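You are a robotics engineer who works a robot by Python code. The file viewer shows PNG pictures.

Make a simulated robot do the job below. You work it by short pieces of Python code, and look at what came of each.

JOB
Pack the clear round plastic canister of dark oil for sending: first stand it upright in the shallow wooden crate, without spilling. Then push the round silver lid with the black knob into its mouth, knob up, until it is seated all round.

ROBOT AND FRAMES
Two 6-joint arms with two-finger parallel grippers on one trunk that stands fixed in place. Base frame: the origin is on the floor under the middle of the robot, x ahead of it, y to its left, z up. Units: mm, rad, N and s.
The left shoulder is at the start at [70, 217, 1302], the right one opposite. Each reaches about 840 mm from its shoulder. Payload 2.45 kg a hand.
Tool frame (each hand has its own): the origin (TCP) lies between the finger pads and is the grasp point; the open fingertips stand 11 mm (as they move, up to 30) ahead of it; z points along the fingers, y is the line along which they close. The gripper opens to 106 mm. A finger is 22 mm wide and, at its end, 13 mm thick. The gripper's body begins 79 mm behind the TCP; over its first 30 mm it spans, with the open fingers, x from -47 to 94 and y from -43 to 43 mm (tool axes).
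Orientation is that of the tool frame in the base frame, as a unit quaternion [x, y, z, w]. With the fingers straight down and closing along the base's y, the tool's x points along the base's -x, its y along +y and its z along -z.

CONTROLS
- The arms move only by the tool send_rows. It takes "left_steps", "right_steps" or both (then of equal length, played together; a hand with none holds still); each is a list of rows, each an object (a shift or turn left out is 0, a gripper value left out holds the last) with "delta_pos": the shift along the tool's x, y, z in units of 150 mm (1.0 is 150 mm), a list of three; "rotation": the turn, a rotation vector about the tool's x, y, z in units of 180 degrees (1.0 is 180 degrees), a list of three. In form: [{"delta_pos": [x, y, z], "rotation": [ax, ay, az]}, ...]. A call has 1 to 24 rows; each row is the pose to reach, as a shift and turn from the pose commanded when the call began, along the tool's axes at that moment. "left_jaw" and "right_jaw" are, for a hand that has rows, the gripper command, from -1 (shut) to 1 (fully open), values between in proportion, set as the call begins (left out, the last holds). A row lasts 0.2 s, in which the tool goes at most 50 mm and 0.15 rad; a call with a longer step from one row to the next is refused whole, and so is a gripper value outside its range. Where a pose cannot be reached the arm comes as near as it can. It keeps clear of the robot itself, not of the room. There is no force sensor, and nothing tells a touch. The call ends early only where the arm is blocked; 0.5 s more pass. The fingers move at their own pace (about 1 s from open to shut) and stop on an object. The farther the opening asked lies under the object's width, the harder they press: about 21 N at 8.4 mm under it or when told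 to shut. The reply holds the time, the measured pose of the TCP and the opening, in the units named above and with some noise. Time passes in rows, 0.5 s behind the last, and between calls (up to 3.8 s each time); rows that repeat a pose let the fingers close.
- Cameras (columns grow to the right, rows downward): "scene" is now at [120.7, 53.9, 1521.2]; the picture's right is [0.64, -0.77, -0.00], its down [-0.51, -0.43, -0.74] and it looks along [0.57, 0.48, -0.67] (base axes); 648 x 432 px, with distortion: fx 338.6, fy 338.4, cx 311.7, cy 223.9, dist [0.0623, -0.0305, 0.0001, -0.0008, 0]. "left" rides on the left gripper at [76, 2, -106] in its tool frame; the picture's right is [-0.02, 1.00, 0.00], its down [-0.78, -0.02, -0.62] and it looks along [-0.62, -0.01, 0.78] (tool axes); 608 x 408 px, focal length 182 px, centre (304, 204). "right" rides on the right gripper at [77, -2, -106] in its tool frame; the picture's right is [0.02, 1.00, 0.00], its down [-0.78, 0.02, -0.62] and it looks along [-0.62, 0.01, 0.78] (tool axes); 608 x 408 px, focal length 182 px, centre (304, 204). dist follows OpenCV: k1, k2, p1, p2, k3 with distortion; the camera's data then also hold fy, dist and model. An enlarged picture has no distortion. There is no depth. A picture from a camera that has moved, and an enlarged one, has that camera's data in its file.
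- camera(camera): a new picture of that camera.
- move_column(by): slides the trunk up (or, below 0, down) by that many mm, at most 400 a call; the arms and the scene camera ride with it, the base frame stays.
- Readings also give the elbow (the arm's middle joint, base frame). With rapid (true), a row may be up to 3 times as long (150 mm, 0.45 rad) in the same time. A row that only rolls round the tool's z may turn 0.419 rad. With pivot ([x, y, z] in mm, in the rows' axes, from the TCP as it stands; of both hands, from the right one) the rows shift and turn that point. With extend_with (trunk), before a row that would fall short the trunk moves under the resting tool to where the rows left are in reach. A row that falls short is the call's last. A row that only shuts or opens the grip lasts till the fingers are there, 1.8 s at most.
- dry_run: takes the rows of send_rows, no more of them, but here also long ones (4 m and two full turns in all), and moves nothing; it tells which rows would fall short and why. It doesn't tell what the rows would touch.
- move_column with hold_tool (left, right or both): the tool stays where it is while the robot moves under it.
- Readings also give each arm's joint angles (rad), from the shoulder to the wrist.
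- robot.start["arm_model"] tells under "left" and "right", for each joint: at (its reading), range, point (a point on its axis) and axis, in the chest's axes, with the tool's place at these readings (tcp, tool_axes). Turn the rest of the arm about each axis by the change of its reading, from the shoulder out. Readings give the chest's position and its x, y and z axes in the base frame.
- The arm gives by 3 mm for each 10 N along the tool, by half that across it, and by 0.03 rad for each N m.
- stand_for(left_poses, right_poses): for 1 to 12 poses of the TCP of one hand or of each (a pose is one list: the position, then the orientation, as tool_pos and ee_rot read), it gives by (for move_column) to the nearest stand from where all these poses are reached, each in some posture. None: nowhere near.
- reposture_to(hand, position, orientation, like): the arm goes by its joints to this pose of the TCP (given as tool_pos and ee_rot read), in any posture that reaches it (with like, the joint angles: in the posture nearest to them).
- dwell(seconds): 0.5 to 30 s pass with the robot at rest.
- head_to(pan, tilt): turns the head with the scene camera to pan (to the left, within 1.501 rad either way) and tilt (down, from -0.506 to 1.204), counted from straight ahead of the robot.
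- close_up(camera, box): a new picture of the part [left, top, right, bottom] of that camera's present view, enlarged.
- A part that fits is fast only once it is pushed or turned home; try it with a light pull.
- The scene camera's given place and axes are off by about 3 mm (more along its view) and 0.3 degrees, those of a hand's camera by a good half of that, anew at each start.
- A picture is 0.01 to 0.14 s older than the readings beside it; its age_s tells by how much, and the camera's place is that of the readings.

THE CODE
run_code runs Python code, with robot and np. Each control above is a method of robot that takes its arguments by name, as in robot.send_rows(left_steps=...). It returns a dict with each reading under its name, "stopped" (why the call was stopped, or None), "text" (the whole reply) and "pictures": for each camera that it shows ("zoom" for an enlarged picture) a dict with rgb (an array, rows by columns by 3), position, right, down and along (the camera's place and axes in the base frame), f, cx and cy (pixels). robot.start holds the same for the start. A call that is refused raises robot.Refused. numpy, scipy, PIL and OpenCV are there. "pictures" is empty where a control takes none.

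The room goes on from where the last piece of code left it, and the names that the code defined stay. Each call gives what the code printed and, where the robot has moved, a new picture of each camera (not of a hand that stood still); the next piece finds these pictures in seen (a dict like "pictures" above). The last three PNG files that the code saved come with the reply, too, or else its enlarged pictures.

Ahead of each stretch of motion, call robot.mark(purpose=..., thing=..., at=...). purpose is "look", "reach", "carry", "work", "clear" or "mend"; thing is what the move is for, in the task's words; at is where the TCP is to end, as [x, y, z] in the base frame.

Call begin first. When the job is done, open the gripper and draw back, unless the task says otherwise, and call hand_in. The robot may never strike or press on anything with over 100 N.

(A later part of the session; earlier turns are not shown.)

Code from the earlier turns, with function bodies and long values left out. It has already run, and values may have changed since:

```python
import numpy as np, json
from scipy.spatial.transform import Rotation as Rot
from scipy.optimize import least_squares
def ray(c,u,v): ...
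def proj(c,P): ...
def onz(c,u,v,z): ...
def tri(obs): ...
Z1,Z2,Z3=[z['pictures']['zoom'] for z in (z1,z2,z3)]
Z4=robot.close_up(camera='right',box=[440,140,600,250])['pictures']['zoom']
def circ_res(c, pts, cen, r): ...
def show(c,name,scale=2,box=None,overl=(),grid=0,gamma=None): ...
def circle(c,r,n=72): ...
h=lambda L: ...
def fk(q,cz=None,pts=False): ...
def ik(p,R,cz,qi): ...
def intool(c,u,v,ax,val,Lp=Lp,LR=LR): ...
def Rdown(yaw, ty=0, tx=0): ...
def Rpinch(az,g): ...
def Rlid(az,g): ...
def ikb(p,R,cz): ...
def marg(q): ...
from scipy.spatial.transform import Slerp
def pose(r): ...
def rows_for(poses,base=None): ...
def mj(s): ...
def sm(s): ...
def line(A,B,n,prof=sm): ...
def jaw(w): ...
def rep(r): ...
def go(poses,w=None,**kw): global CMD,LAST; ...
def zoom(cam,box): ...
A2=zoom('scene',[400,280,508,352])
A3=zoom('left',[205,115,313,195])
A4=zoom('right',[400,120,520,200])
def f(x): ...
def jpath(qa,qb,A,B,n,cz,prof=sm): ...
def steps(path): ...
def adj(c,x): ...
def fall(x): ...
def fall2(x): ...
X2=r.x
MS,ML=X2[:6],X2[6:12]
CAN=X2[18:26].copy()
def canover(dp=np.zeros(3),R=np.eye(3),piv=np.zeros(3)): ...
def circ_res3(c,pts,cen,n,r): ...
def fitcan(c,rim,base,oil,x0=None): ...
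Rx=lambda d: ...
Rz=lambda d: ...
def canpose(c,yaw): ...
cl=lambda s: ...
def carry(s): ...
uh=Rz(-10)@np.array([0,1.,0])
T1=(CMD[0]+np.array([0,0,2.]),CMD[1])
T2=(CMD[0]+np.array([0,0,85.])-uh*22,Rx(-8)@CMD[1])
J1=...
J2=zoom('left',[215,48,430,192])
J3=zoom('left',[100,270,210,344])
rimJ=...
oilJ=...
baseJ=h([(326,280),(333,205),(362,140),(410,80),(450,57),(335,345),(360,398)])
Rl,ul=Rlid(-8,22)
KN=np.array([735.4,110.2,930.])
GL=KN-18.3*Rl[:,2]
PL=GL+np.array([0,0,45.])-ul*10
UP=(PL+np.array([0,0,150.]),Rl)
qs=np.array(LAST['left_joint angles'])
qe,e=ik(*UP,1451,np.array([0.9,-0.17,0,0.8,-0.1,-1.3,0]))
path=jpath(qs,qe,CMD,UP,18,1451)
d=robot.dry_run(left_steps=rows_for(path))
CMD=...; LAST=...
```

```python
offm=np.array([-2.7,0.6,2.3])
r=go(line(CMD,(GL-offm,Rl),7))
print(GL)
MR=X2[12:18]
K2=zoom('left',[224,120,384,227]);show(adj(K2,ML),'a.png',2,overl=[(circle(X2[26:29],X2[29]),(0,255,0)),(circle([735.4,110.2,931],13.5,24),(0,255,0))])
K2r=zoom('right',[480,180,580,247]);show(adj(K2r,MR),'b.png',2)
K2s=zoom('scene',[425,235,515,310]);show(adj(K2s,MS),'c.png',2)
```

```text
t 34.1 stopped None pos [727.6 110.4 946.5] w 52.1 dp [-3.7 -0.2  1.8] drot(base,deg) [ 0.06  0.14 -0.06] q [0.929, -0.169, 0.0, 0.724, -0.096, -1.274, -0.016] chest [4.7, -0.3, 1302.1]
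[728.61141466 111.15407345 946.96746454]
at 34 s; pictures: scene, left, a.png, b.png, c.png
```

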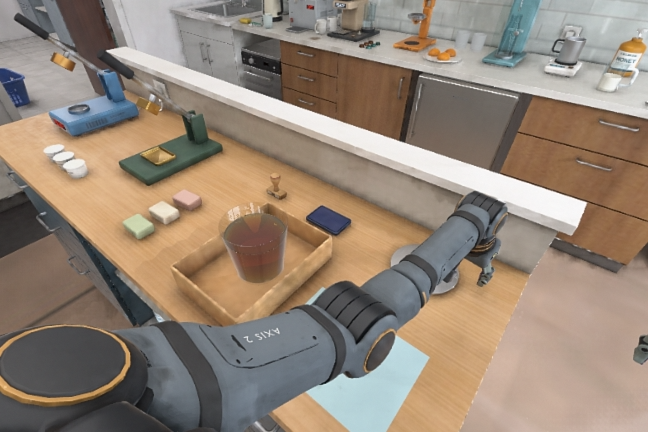

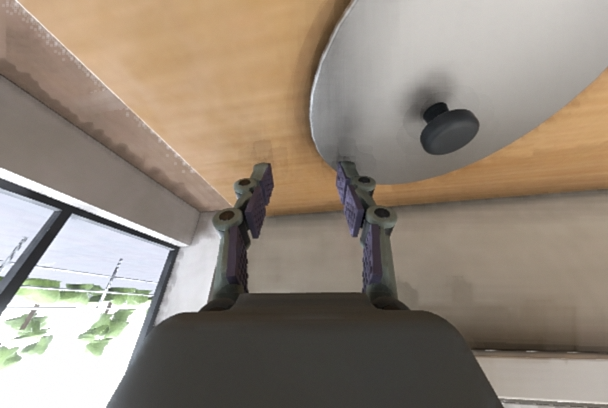

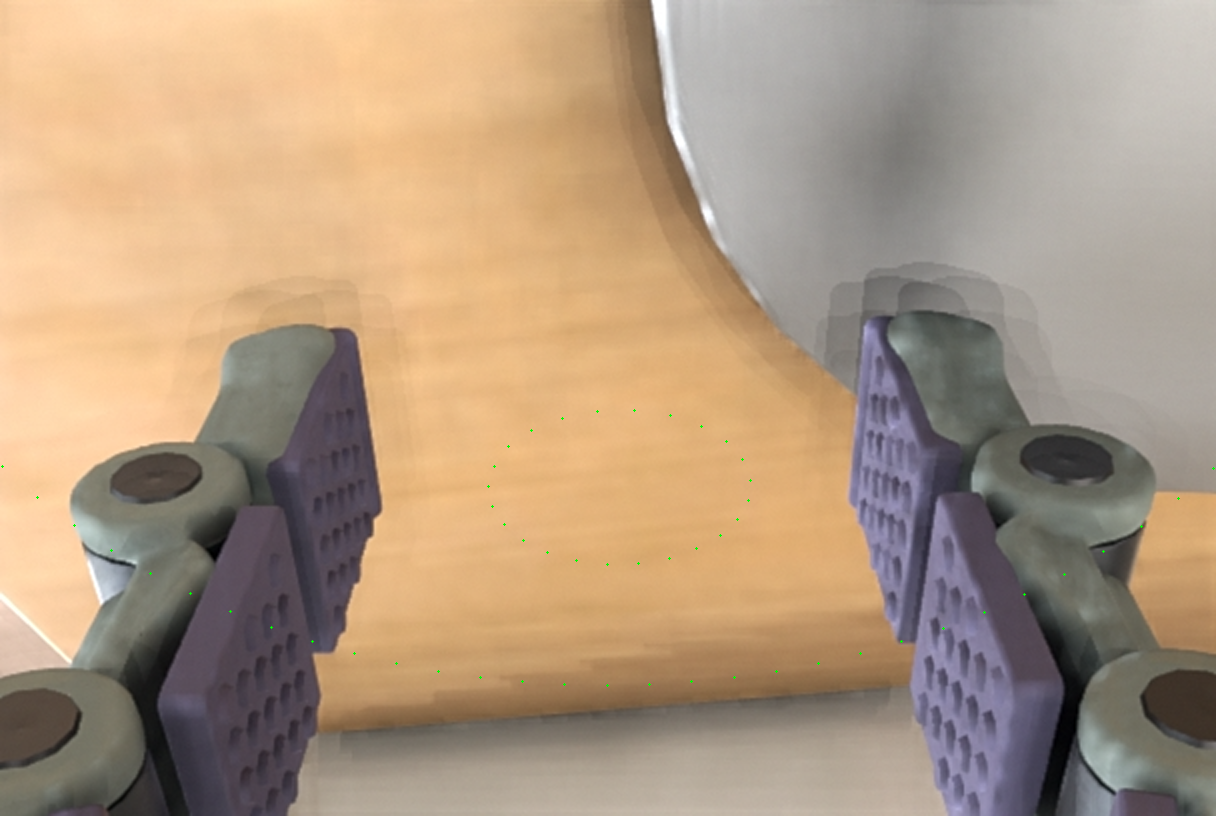

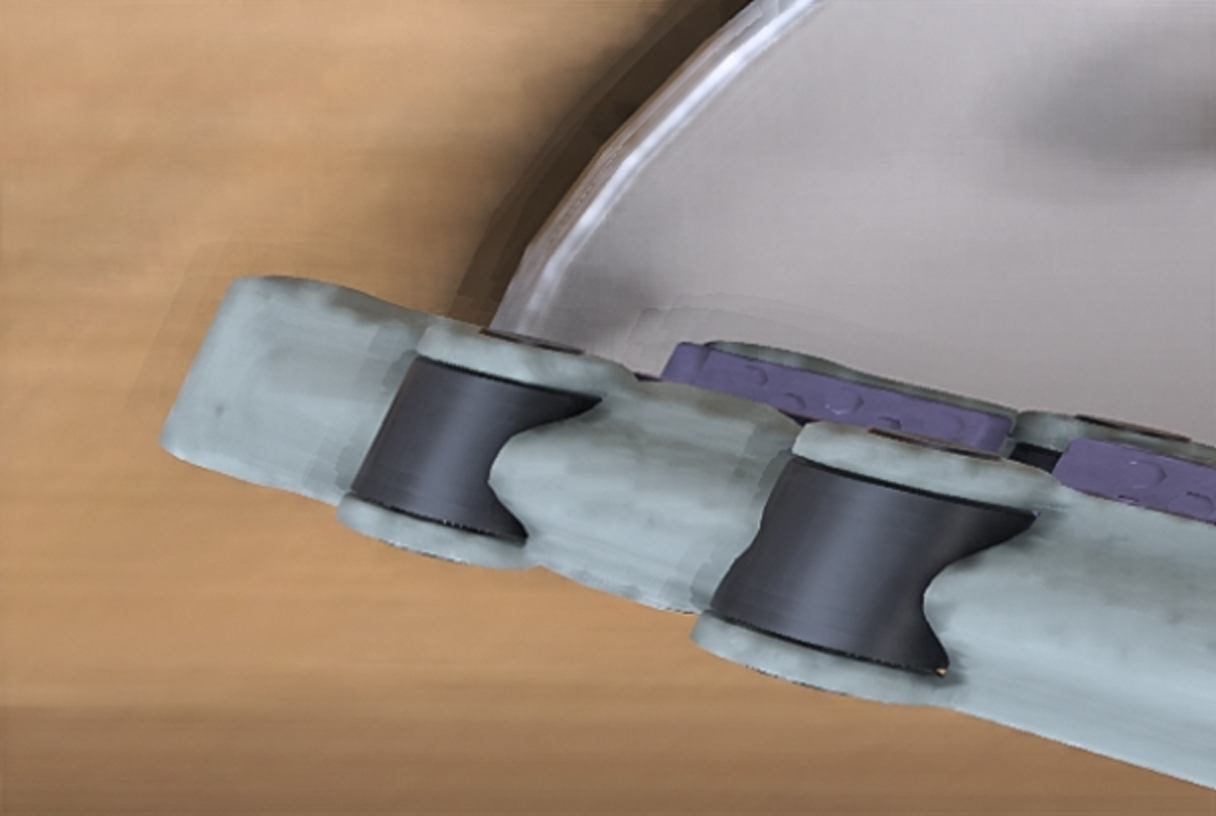

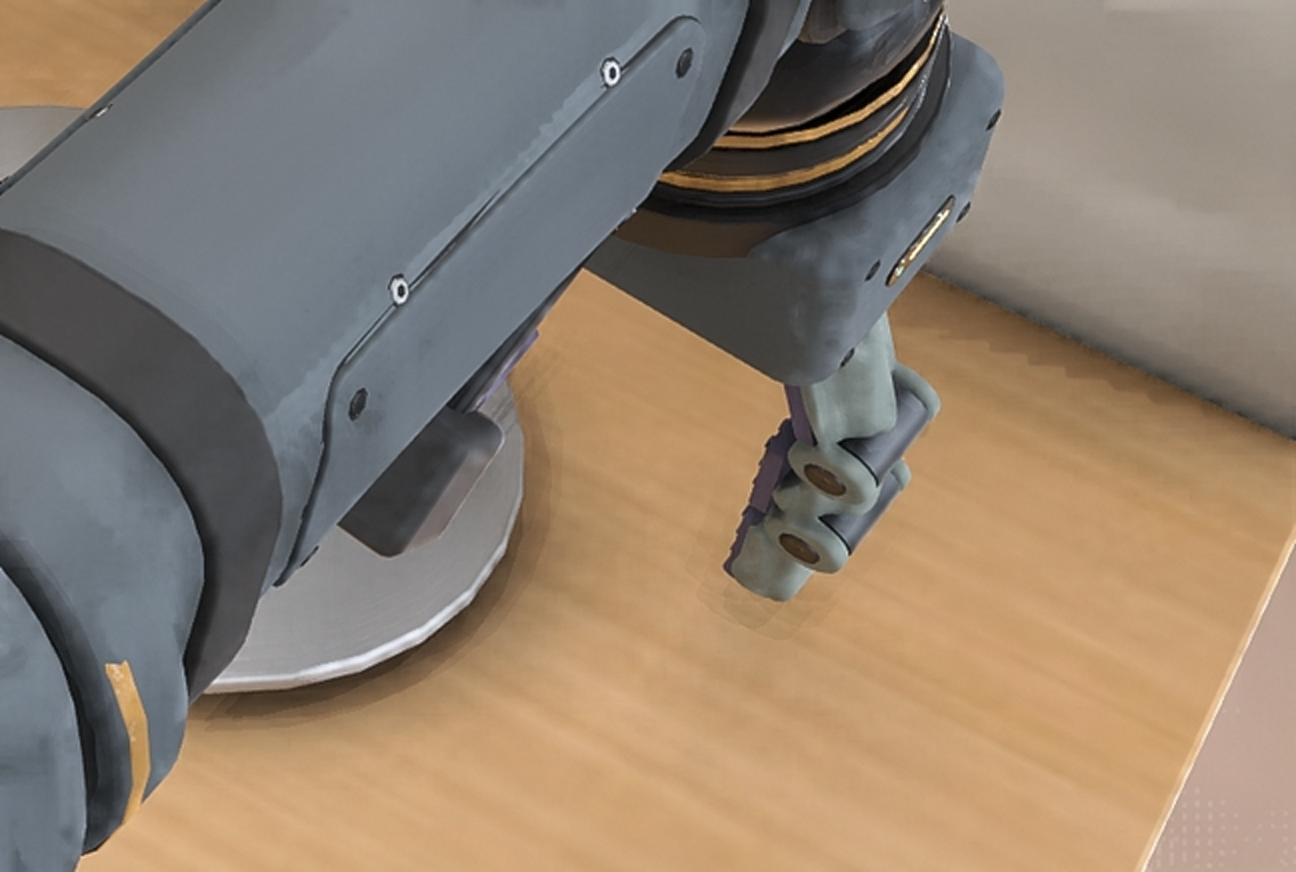

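```python
r=robot.camera(camera='left');K3=r['pictures']['left'];show(K3,'a.png',2)
K3r=zoom('right',[480,120,608,250]);show(K3r,'b.png',2)
print(r['text'])
```

```text
taken
at 34 s; pictures: a.png, b.png
```

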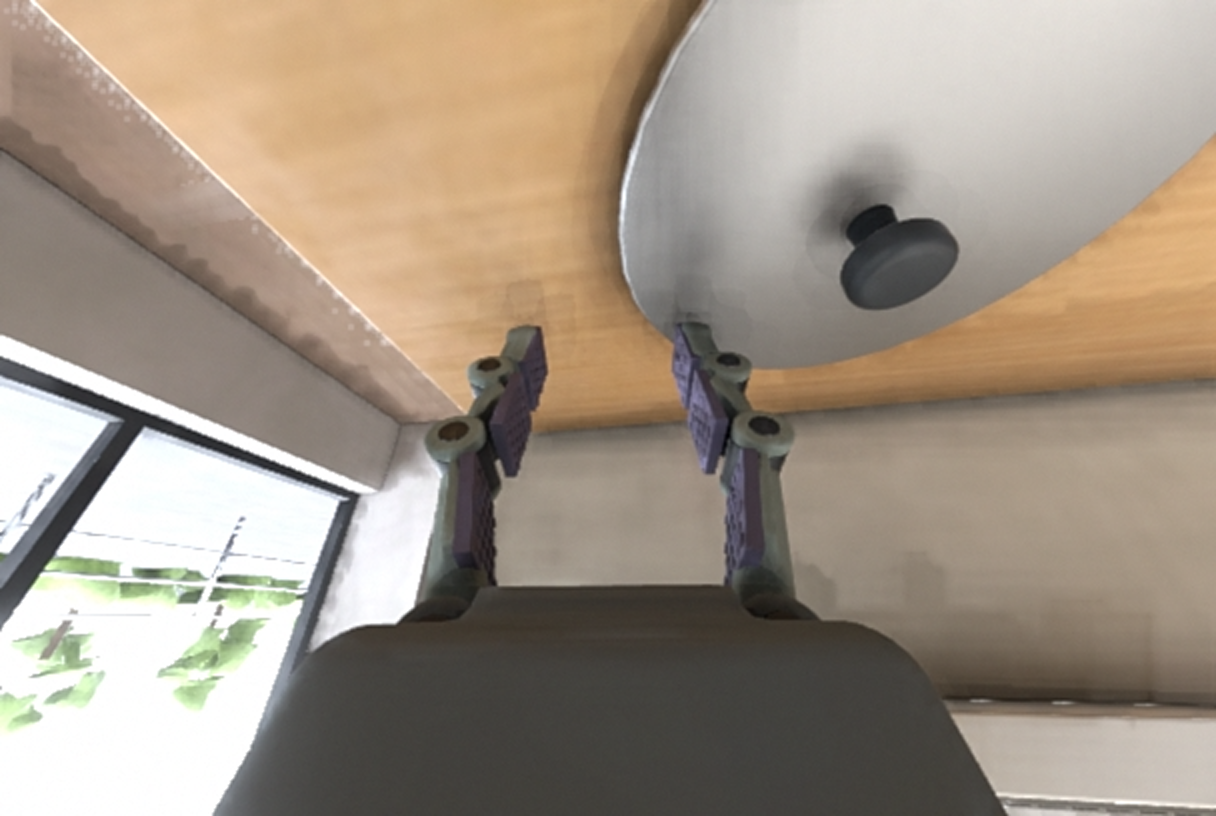

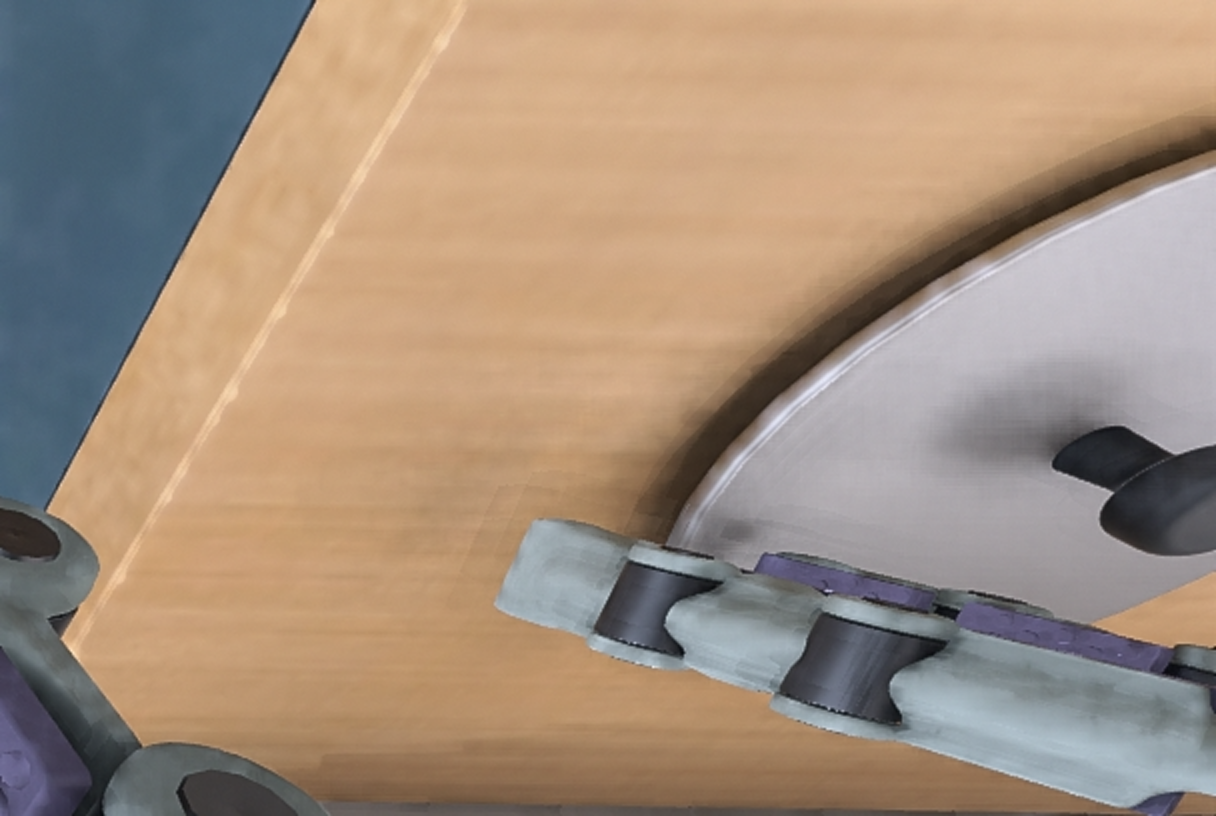

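```python
lidK=h([(712,3),(675,55),(640,125),(622,200),(626,275),(650,322),(780,369),(850,358),(930,332),(1020,288),(1110,228),(1190,160)])
c=adj(K3,ML)
r1=least_squares(lambda x:circ_res(c,lidK,[x[0],x[1],912.5],77.1),[720,180]);print(r1.x,np.round(r1.fun,1))
r2=least_squares(lambda x:circ_res(c,lidK,x,77.1),[720,180,912]);print(r2.x,np.round(r2.fun,1))
print(onz(c,*h([(905,272)])[0],935.8),onz(c,*h([(871,226)])[0],912.5),onz(adj(K3r,MR),*h([(1098,455)])[0],912.5))
```

```text
[697.90768373 195.84406857] [-3.5 -2.5 -1.6 -1.4 -0.9 -0.4 -0.4 -1.7 -2.  -1.9 -2.4 -3. ]
[701.71386733 196.86972198 909.53397655] [-0.9 -0.1  0.5  0.2  0.2  0.2  0.2 -0.8 -0.4  0.3  0.4  0.2]
[698.50640137 195.37412823 935.8       ] [700.93248831 195.84542362 912.5       ] [706.07576895 202.49776257 912.5       ]
at 34 s; pictures: none, as the robot has not moved
```

```python
Rl,ul=Rlid(0,16)
KN=np.array([701.5,196.8,930.])
GL=KN-19.5*Rl[:,2]
for az in (45,55,65):
    R_,_=Rlid(az,16)
    print(az,[(round(marg(q),2),round(e,1)) for q,e in (ikb(np.array([456,498,z])-19.5*R_[:,2],R_,1451) for z in (1068,1110))])
offm=np.array([-3.2,0.2,2.0])
B=(GL+np.array([0,0,32.])-offm,Rl)
path=[]
sl=Slerp([0,1],Rot.from_matrix([CMD[1],B[1]]))
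for s in np.arange(1,11)/10:
    a=mj(cl(s/0.5));b=mj(cl((s-0.2)/0.8))
    p=CMD[0].copy();p[:2]+=(B[0][:2]-CMD[0][:2])*b;p[2]+=(B[0][2]-CMD[0][2])*a
    path.append((p,sl(b).as_matrix()))
print(np.round([p for p,_ in path]),steps(path))
d=robot.dry_run(left_steps=rows_for(path));print(d['text'])
if 'would fall short' not in d['text']:
    robot.mark(purpose='mend',thing='round silver lid with the black knob',at=np.round(GL).tolist())
    r=go(path)
    K4=zoom('left',[170,20,440,251]);show(adj(K4,ML),'a.png',2,overl=[(circle([701.5,196.8,912.5],X2[29]),(0,255,0)),(circle([701.5,196.8,931],13.5,24),(0,255,0))])
```

```text
45 [(np.float64(0.5), np.float64(0.0)), (np.float64(0.34), np.float64(0.0))]
55 [(np.float64(0.49), np.float64(0.0)), (np.float64(0.45), np.float64(0.0))]
65 [(np.float64(0.4), np.float64(0.0)), (np.float64(0.34), np.float64(0.0))]
[[731. 111. 947.]
 [731. 111. 955.]
 [731. 112. 968.]
 [728. 119. 977.]
 [723. 134. 979.]
 [715. 154. 979.]
 [708. 173. 979.]
 [703. 188. 979.]
 [700. 195. 979.]
 [699. 197. 979.]] (np.float64(20.635689676101368), 0.03922220845949058)
every row is in reach
t 36.5 stopped None pos [696.9 197.6 980.7] w 52.1 dp [-2.4  1.   2. ] drot(base,deg) [-0.08 -0.1  -0.24] q [0.853, -0.038, 0.0, 1.0, -0.028, -1.569, 0.016] chest [4.7, 0.1, 1302.1]
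at 36 s; pictures: scene, left, a.png
```

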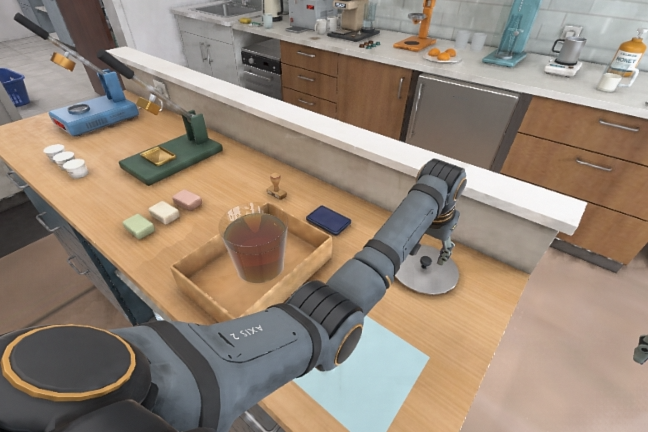

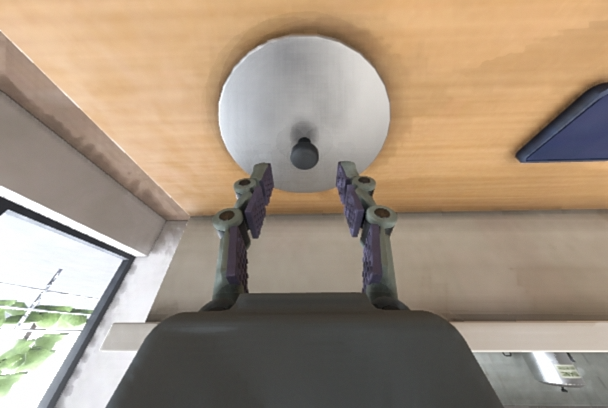

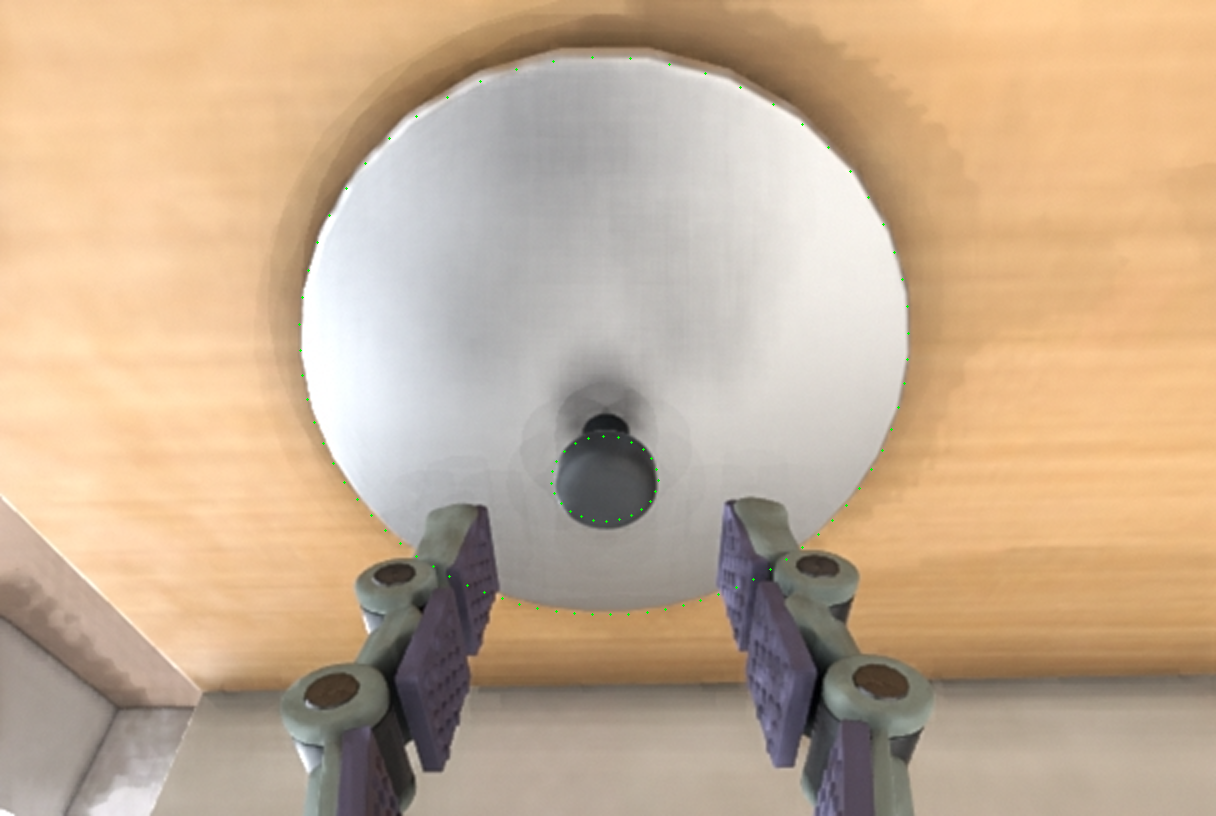

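```python
robot.mark(purpose='reach',thing='round silver lid with the black knob',at=np.round(GL).tolist())
r=go(line(CMD,(CMD[0]+np.array([-0.7,-0.3,-32.5]),Rl),6))
K5=zoom('left',[224,120,384,227]);show(adj(K5,ML),'a.png',2,overl=[(circle([701.5,196.8,931],13.5,24),(0,255,0))])
K5s=zoom('scene',[385,225,475,300]);show(adj(K5s,MS),'c.png',2)
```

```text
t 38.2 stopped None pos [695.8 197.7 948. ] w 52.1 dp [-2.8  1.4  1.8] drot(base,deg) [-0.08 -0.1  -0.24] q [0.827, -0.037, 0.0, 0.946, -0.028, -1.489, 0.017] chest [4.6, -0.0, 1302.1]
at 38 s; pictures: scene, left, a.png, c.png
```

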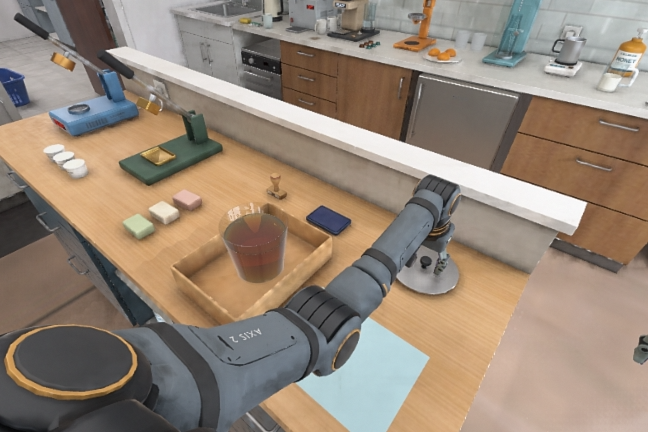

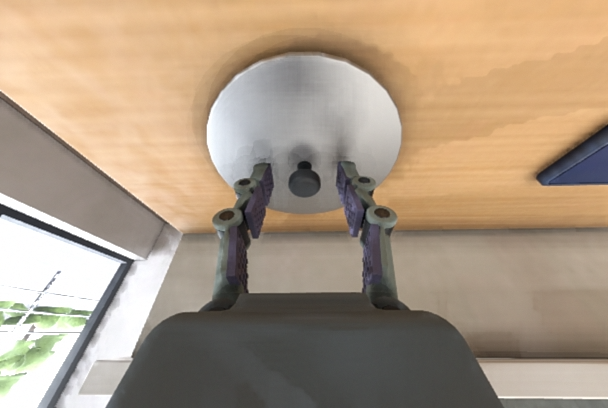

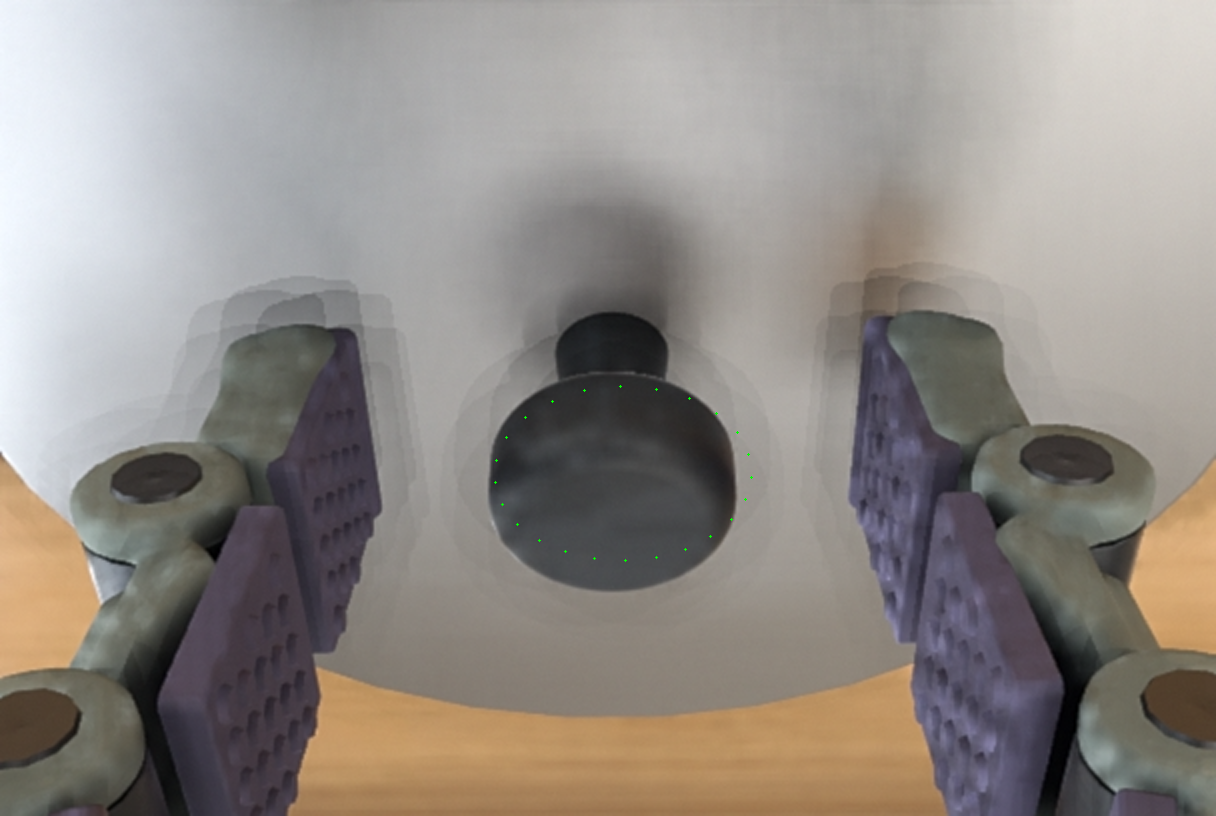

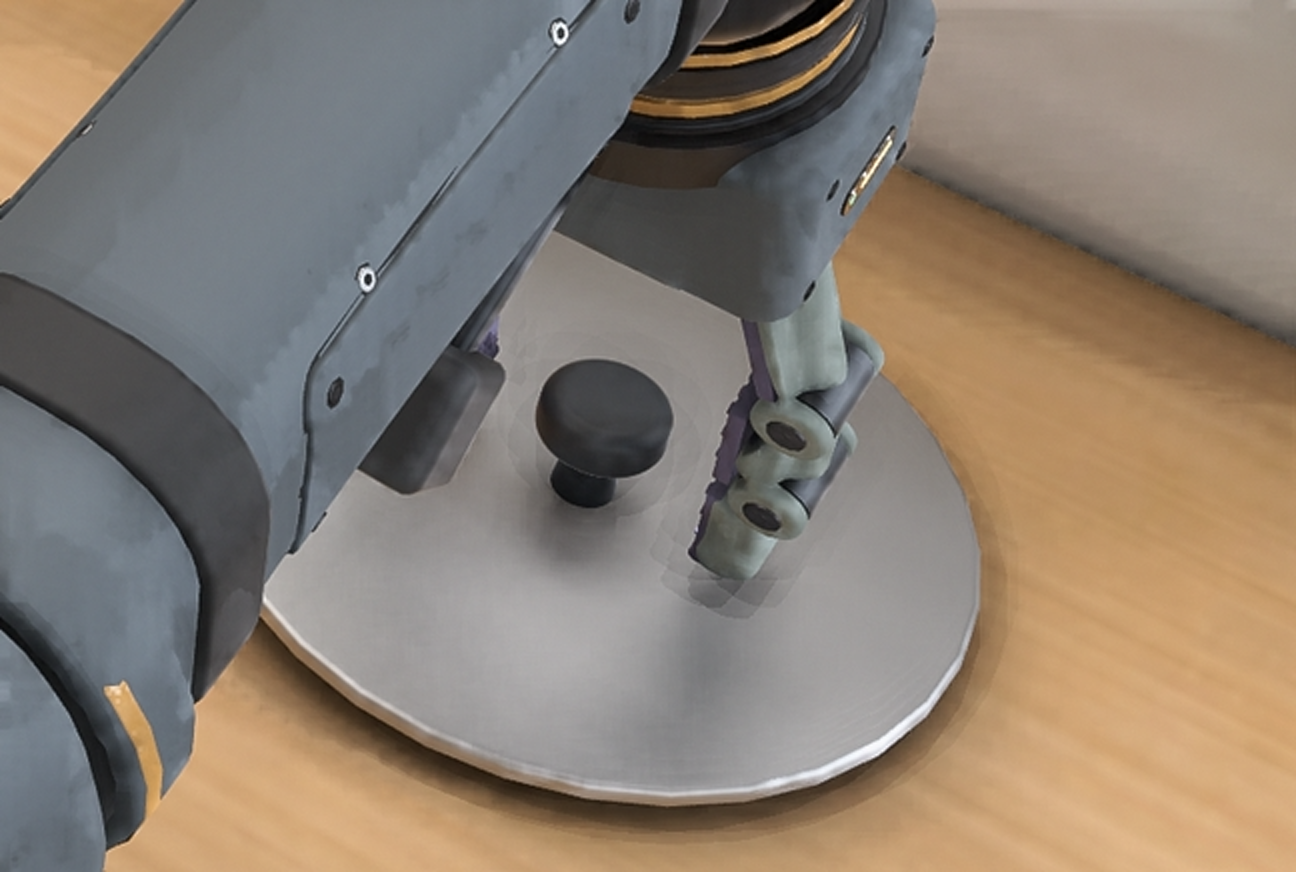

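```python
r=go([CMD],w=0)
PL0=pose(r)
L0=zoom('left',[170,35,440,225])
if 20<r['left_grip_width']<30:
    robot.mark(purpose='carry',thing='round silver lid with the black knob',at=[453,494,1085])
    r=robot.move_column(by=150);CMD=(CMD[0]+np.array([0,0,150.]),CMD[1]);LAST=r;rep(r)
    PL1=pose(r)
    L1=zoom('left',[170,35,440,225]);show(L1,'b.png',2)
    L1s=zoom('scene',[375,215,485,300]);show(L1s,'c.png',2)
show(L0,'a.png',2)
```

```text
t 39.2 stopped None pos [696.3 197.7 948.3] w 25.6 dp [-2.3  1.4  2.1] drot(base,deg) [-0.07  0.02 -0.36] q [0.834, -0.037, 0.0, 0.937, -0.028, -1.489, 0.017] chest [4.4, -0.0, 1302.1]
t 41.8 stopped None pos [ 697.2  197.3 1097. ] w 25.6 dp [-1.4  1.   0.8] drot(base,deg) [-0.08  0.02 -0.24] q [0.831, -0.037, 0.0, 0.944, -0.028, -1.492, 0.017] chest [8.2, 0.6, 1451.3]
at 42 s; pictures: scene, right, left, b.png, c.png, a.png
```

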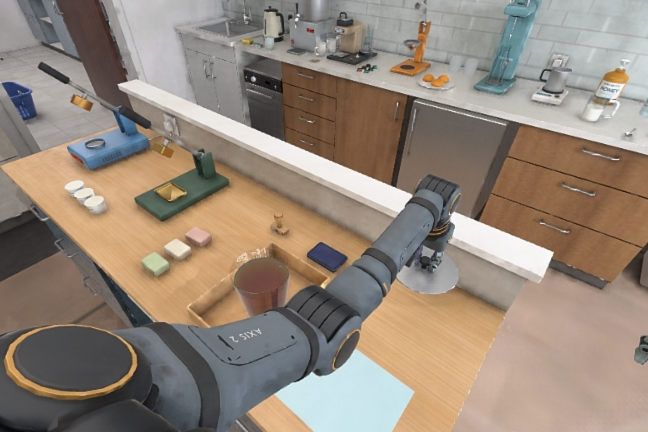

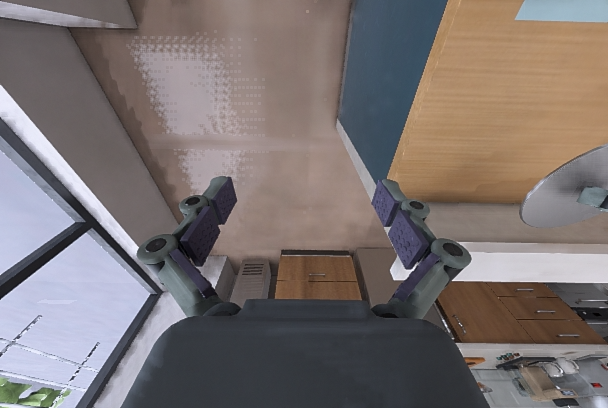

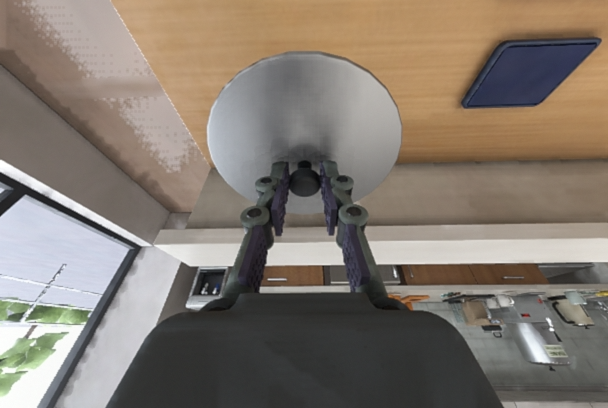

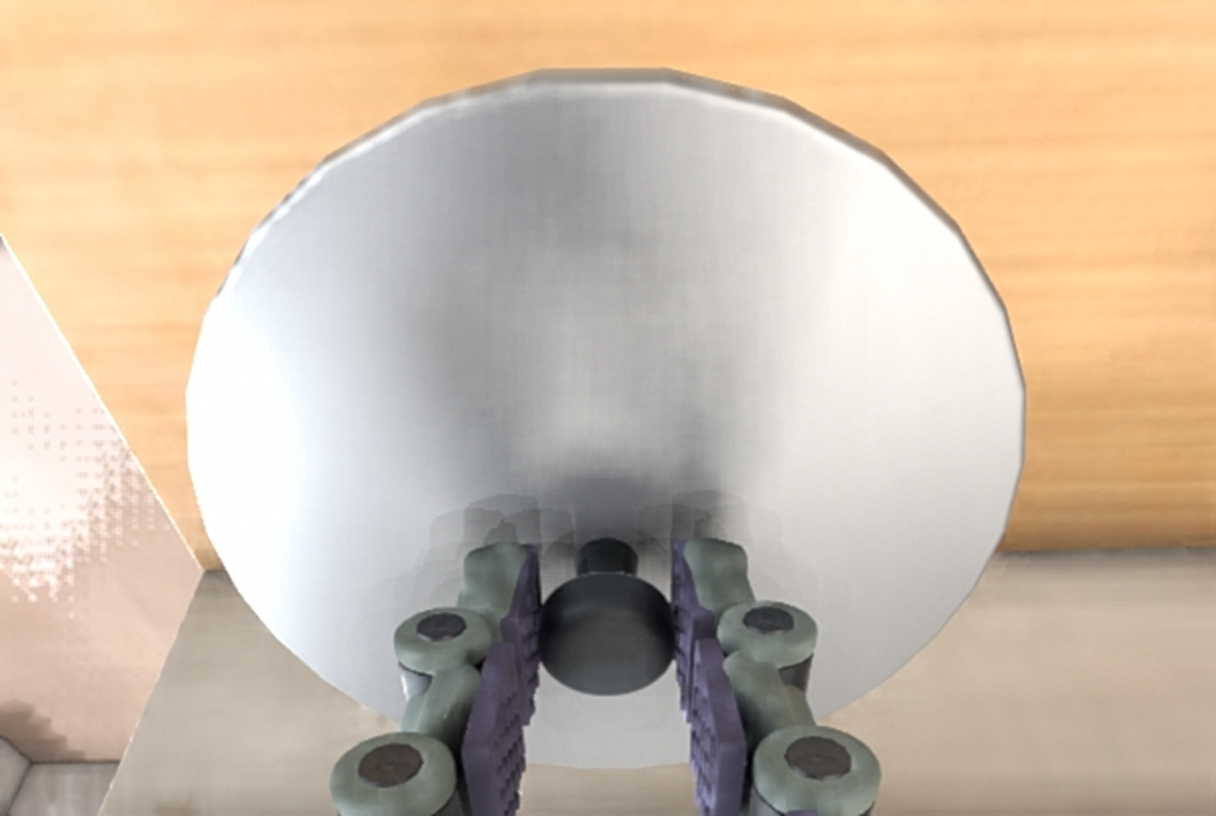

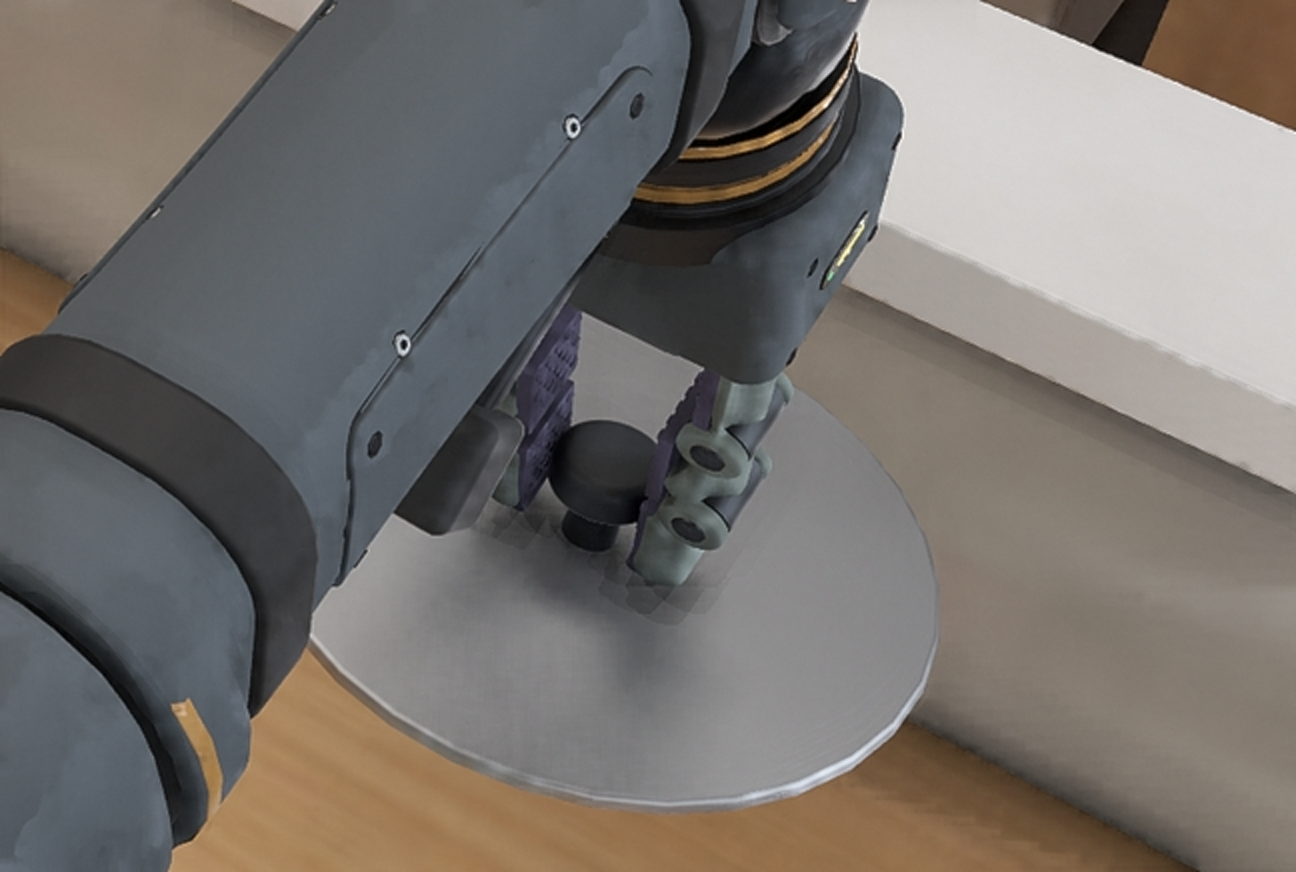

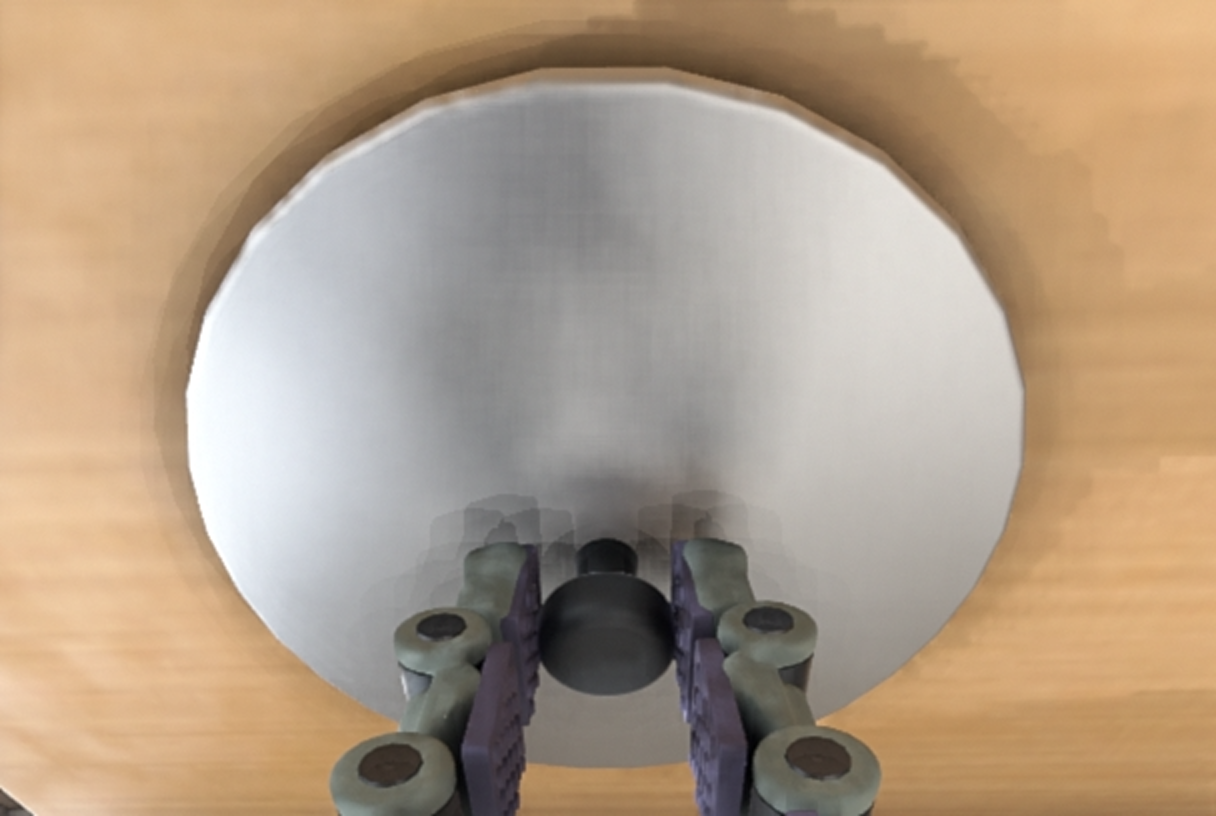

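```python
lidL=h([(188,400),(205,318),(252,243),(330,168),(430,112),(540,86),(670,86),(780,110),(880,165),(955,235),(1003,310),(1023,390),(1021,470),(1000,555),(950,620),(880,690),(600,768),(330,690),(260,622),(205,530)])
rr=least_squares(lambda x:circ_res(adj(L0,ML),lidL,x[:3],76.6),[701,197,912]);print(np.round(rr.x,1),np.round(rr.fun,1))
rr2=least_squares(lambda x:circ_res(adj(L0,ML),lidL,[x[0],x[1],912.5],x[2]),[701,197,77]);print(np.round(rr2.x,1))
LIDT=PL0[1].T@(np.array([rr2.x[0],rr2.x[1],912.5])-PL0[0]);LIDN=PL0[1].T@np.array([0,0,1.]);print(LIDT,LIDN)
MOUTH=np.array([456.4,498.1,1049.])
chk=zoom('scene',[215,240,323,330]);show(adj(chk,MS),'b.png',2,overl=canover(MOUTH-CAN[:3]))
offm=np.array([-2.0,0.5,1.2])
Rh=Rz(52)@CMD[1]
HOV=(MOUTH+np.array([0,0,26.])-Rz(52)@PL0[1]@LIDT-offm,Rh)
path=[]
for s in np.arange(1,21)/20:
    b=sm(cl(s/0.92));up=mj(cl(s/0.35));dn=mj(cl((s-0.72)/0.28))
    p=CMD[0]+(HOV[0]-CMD[0])*b;p[:2]+=np.array([1,1])/np.sqrt(2)*25*np.sin(np.pi*b)
    top=HOV[0][2]+18;p[2]=CMD[0][2]+(top-CMD[0][2])*up-18*dn
    path.append((p,Rz(52*b)@CMD[1]))
print(steps(path),np.round(HOV[0],1))
print(robot.dry_run(left_steps=rows_for(path))['text'])
```

```text
[701.5 196.9 911.9] [-0.2  0.2 -0.2 -0.2  0.1 -0.1 -0.1  0.1 -0.1 -0.1  0.1 -0.2 -0.3  0.9
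 -0.6  0.9 -1.4  1.  -0.   0. ]
[700.9 196.9  76.2]
[ 5.43179973 -0.72166685 35.68479207] [-0.27538269 -0.00114665 -0.961334  ]
(np.float64(32.745199177696094), 0.07728320967038298) [ 454.9  494.5 1109.6]
every row is in reach
at 42 s; pictures: scene, b.png
```

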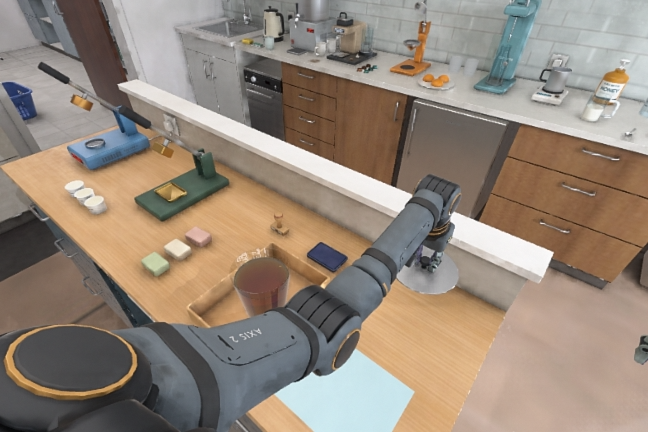

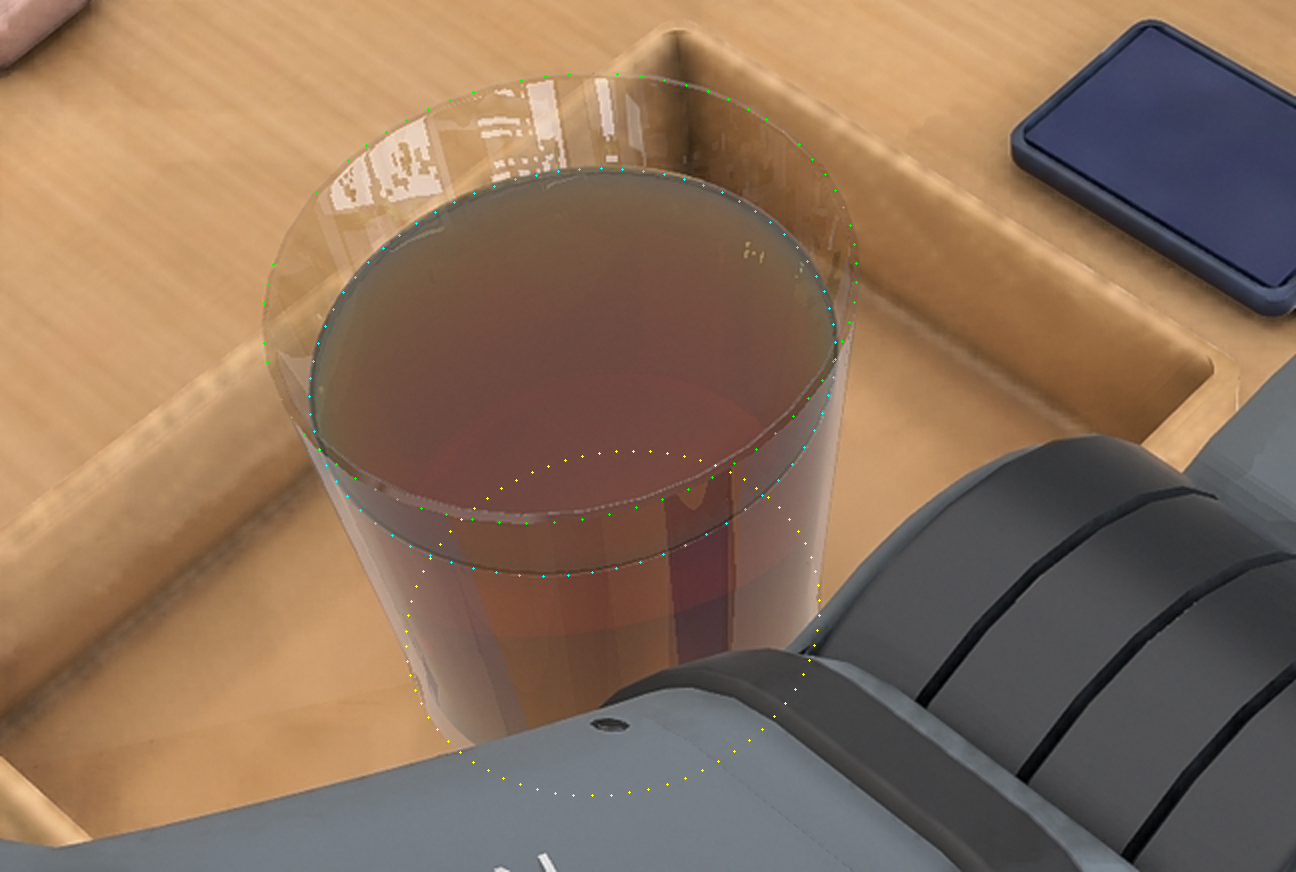

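```python
r=go(path)
PH=pose(r)
lc=PH[0]+PH[1]@LIDT;print('lid centre',np.round(lc,1),'normal',np.round(PH[1]@LIDN,3))
M1=zoom('left',[170,15,440,225]);show(adj(M1,ML),'a.png',2,overl=canover(MOUTH-CAN[:3])+[(circle(lc,76.2),(255,0,0))])
show(M1,'b.png',2,gamma=1.0)
M1s=zoom('scene',[210,225,318,325]);show(adj(M1s,MS),'c.png',2,overl=canover(MOUTH-CAN[:3])+[(circle(lc,76.2),(255,0,0))])
```

```text
t 46.9 stopped None pos [ 453.   495.1 1110.7] w 25.6 dp [-1.9  0.6  1.1] drot(base,deg) [-0.2  -0.07 -0.19] q [-0.077, 1.152, 0.0, 1.801, 0.897, -1.461, 1.126] chest [4.6, 1.6, 1450.9]
lid centre [ 456.5  498.2 1074.9] normal [-0.     0.003  1.   ]
at 47 s; pictures: scene, left, a.png, b.png, c.png
```

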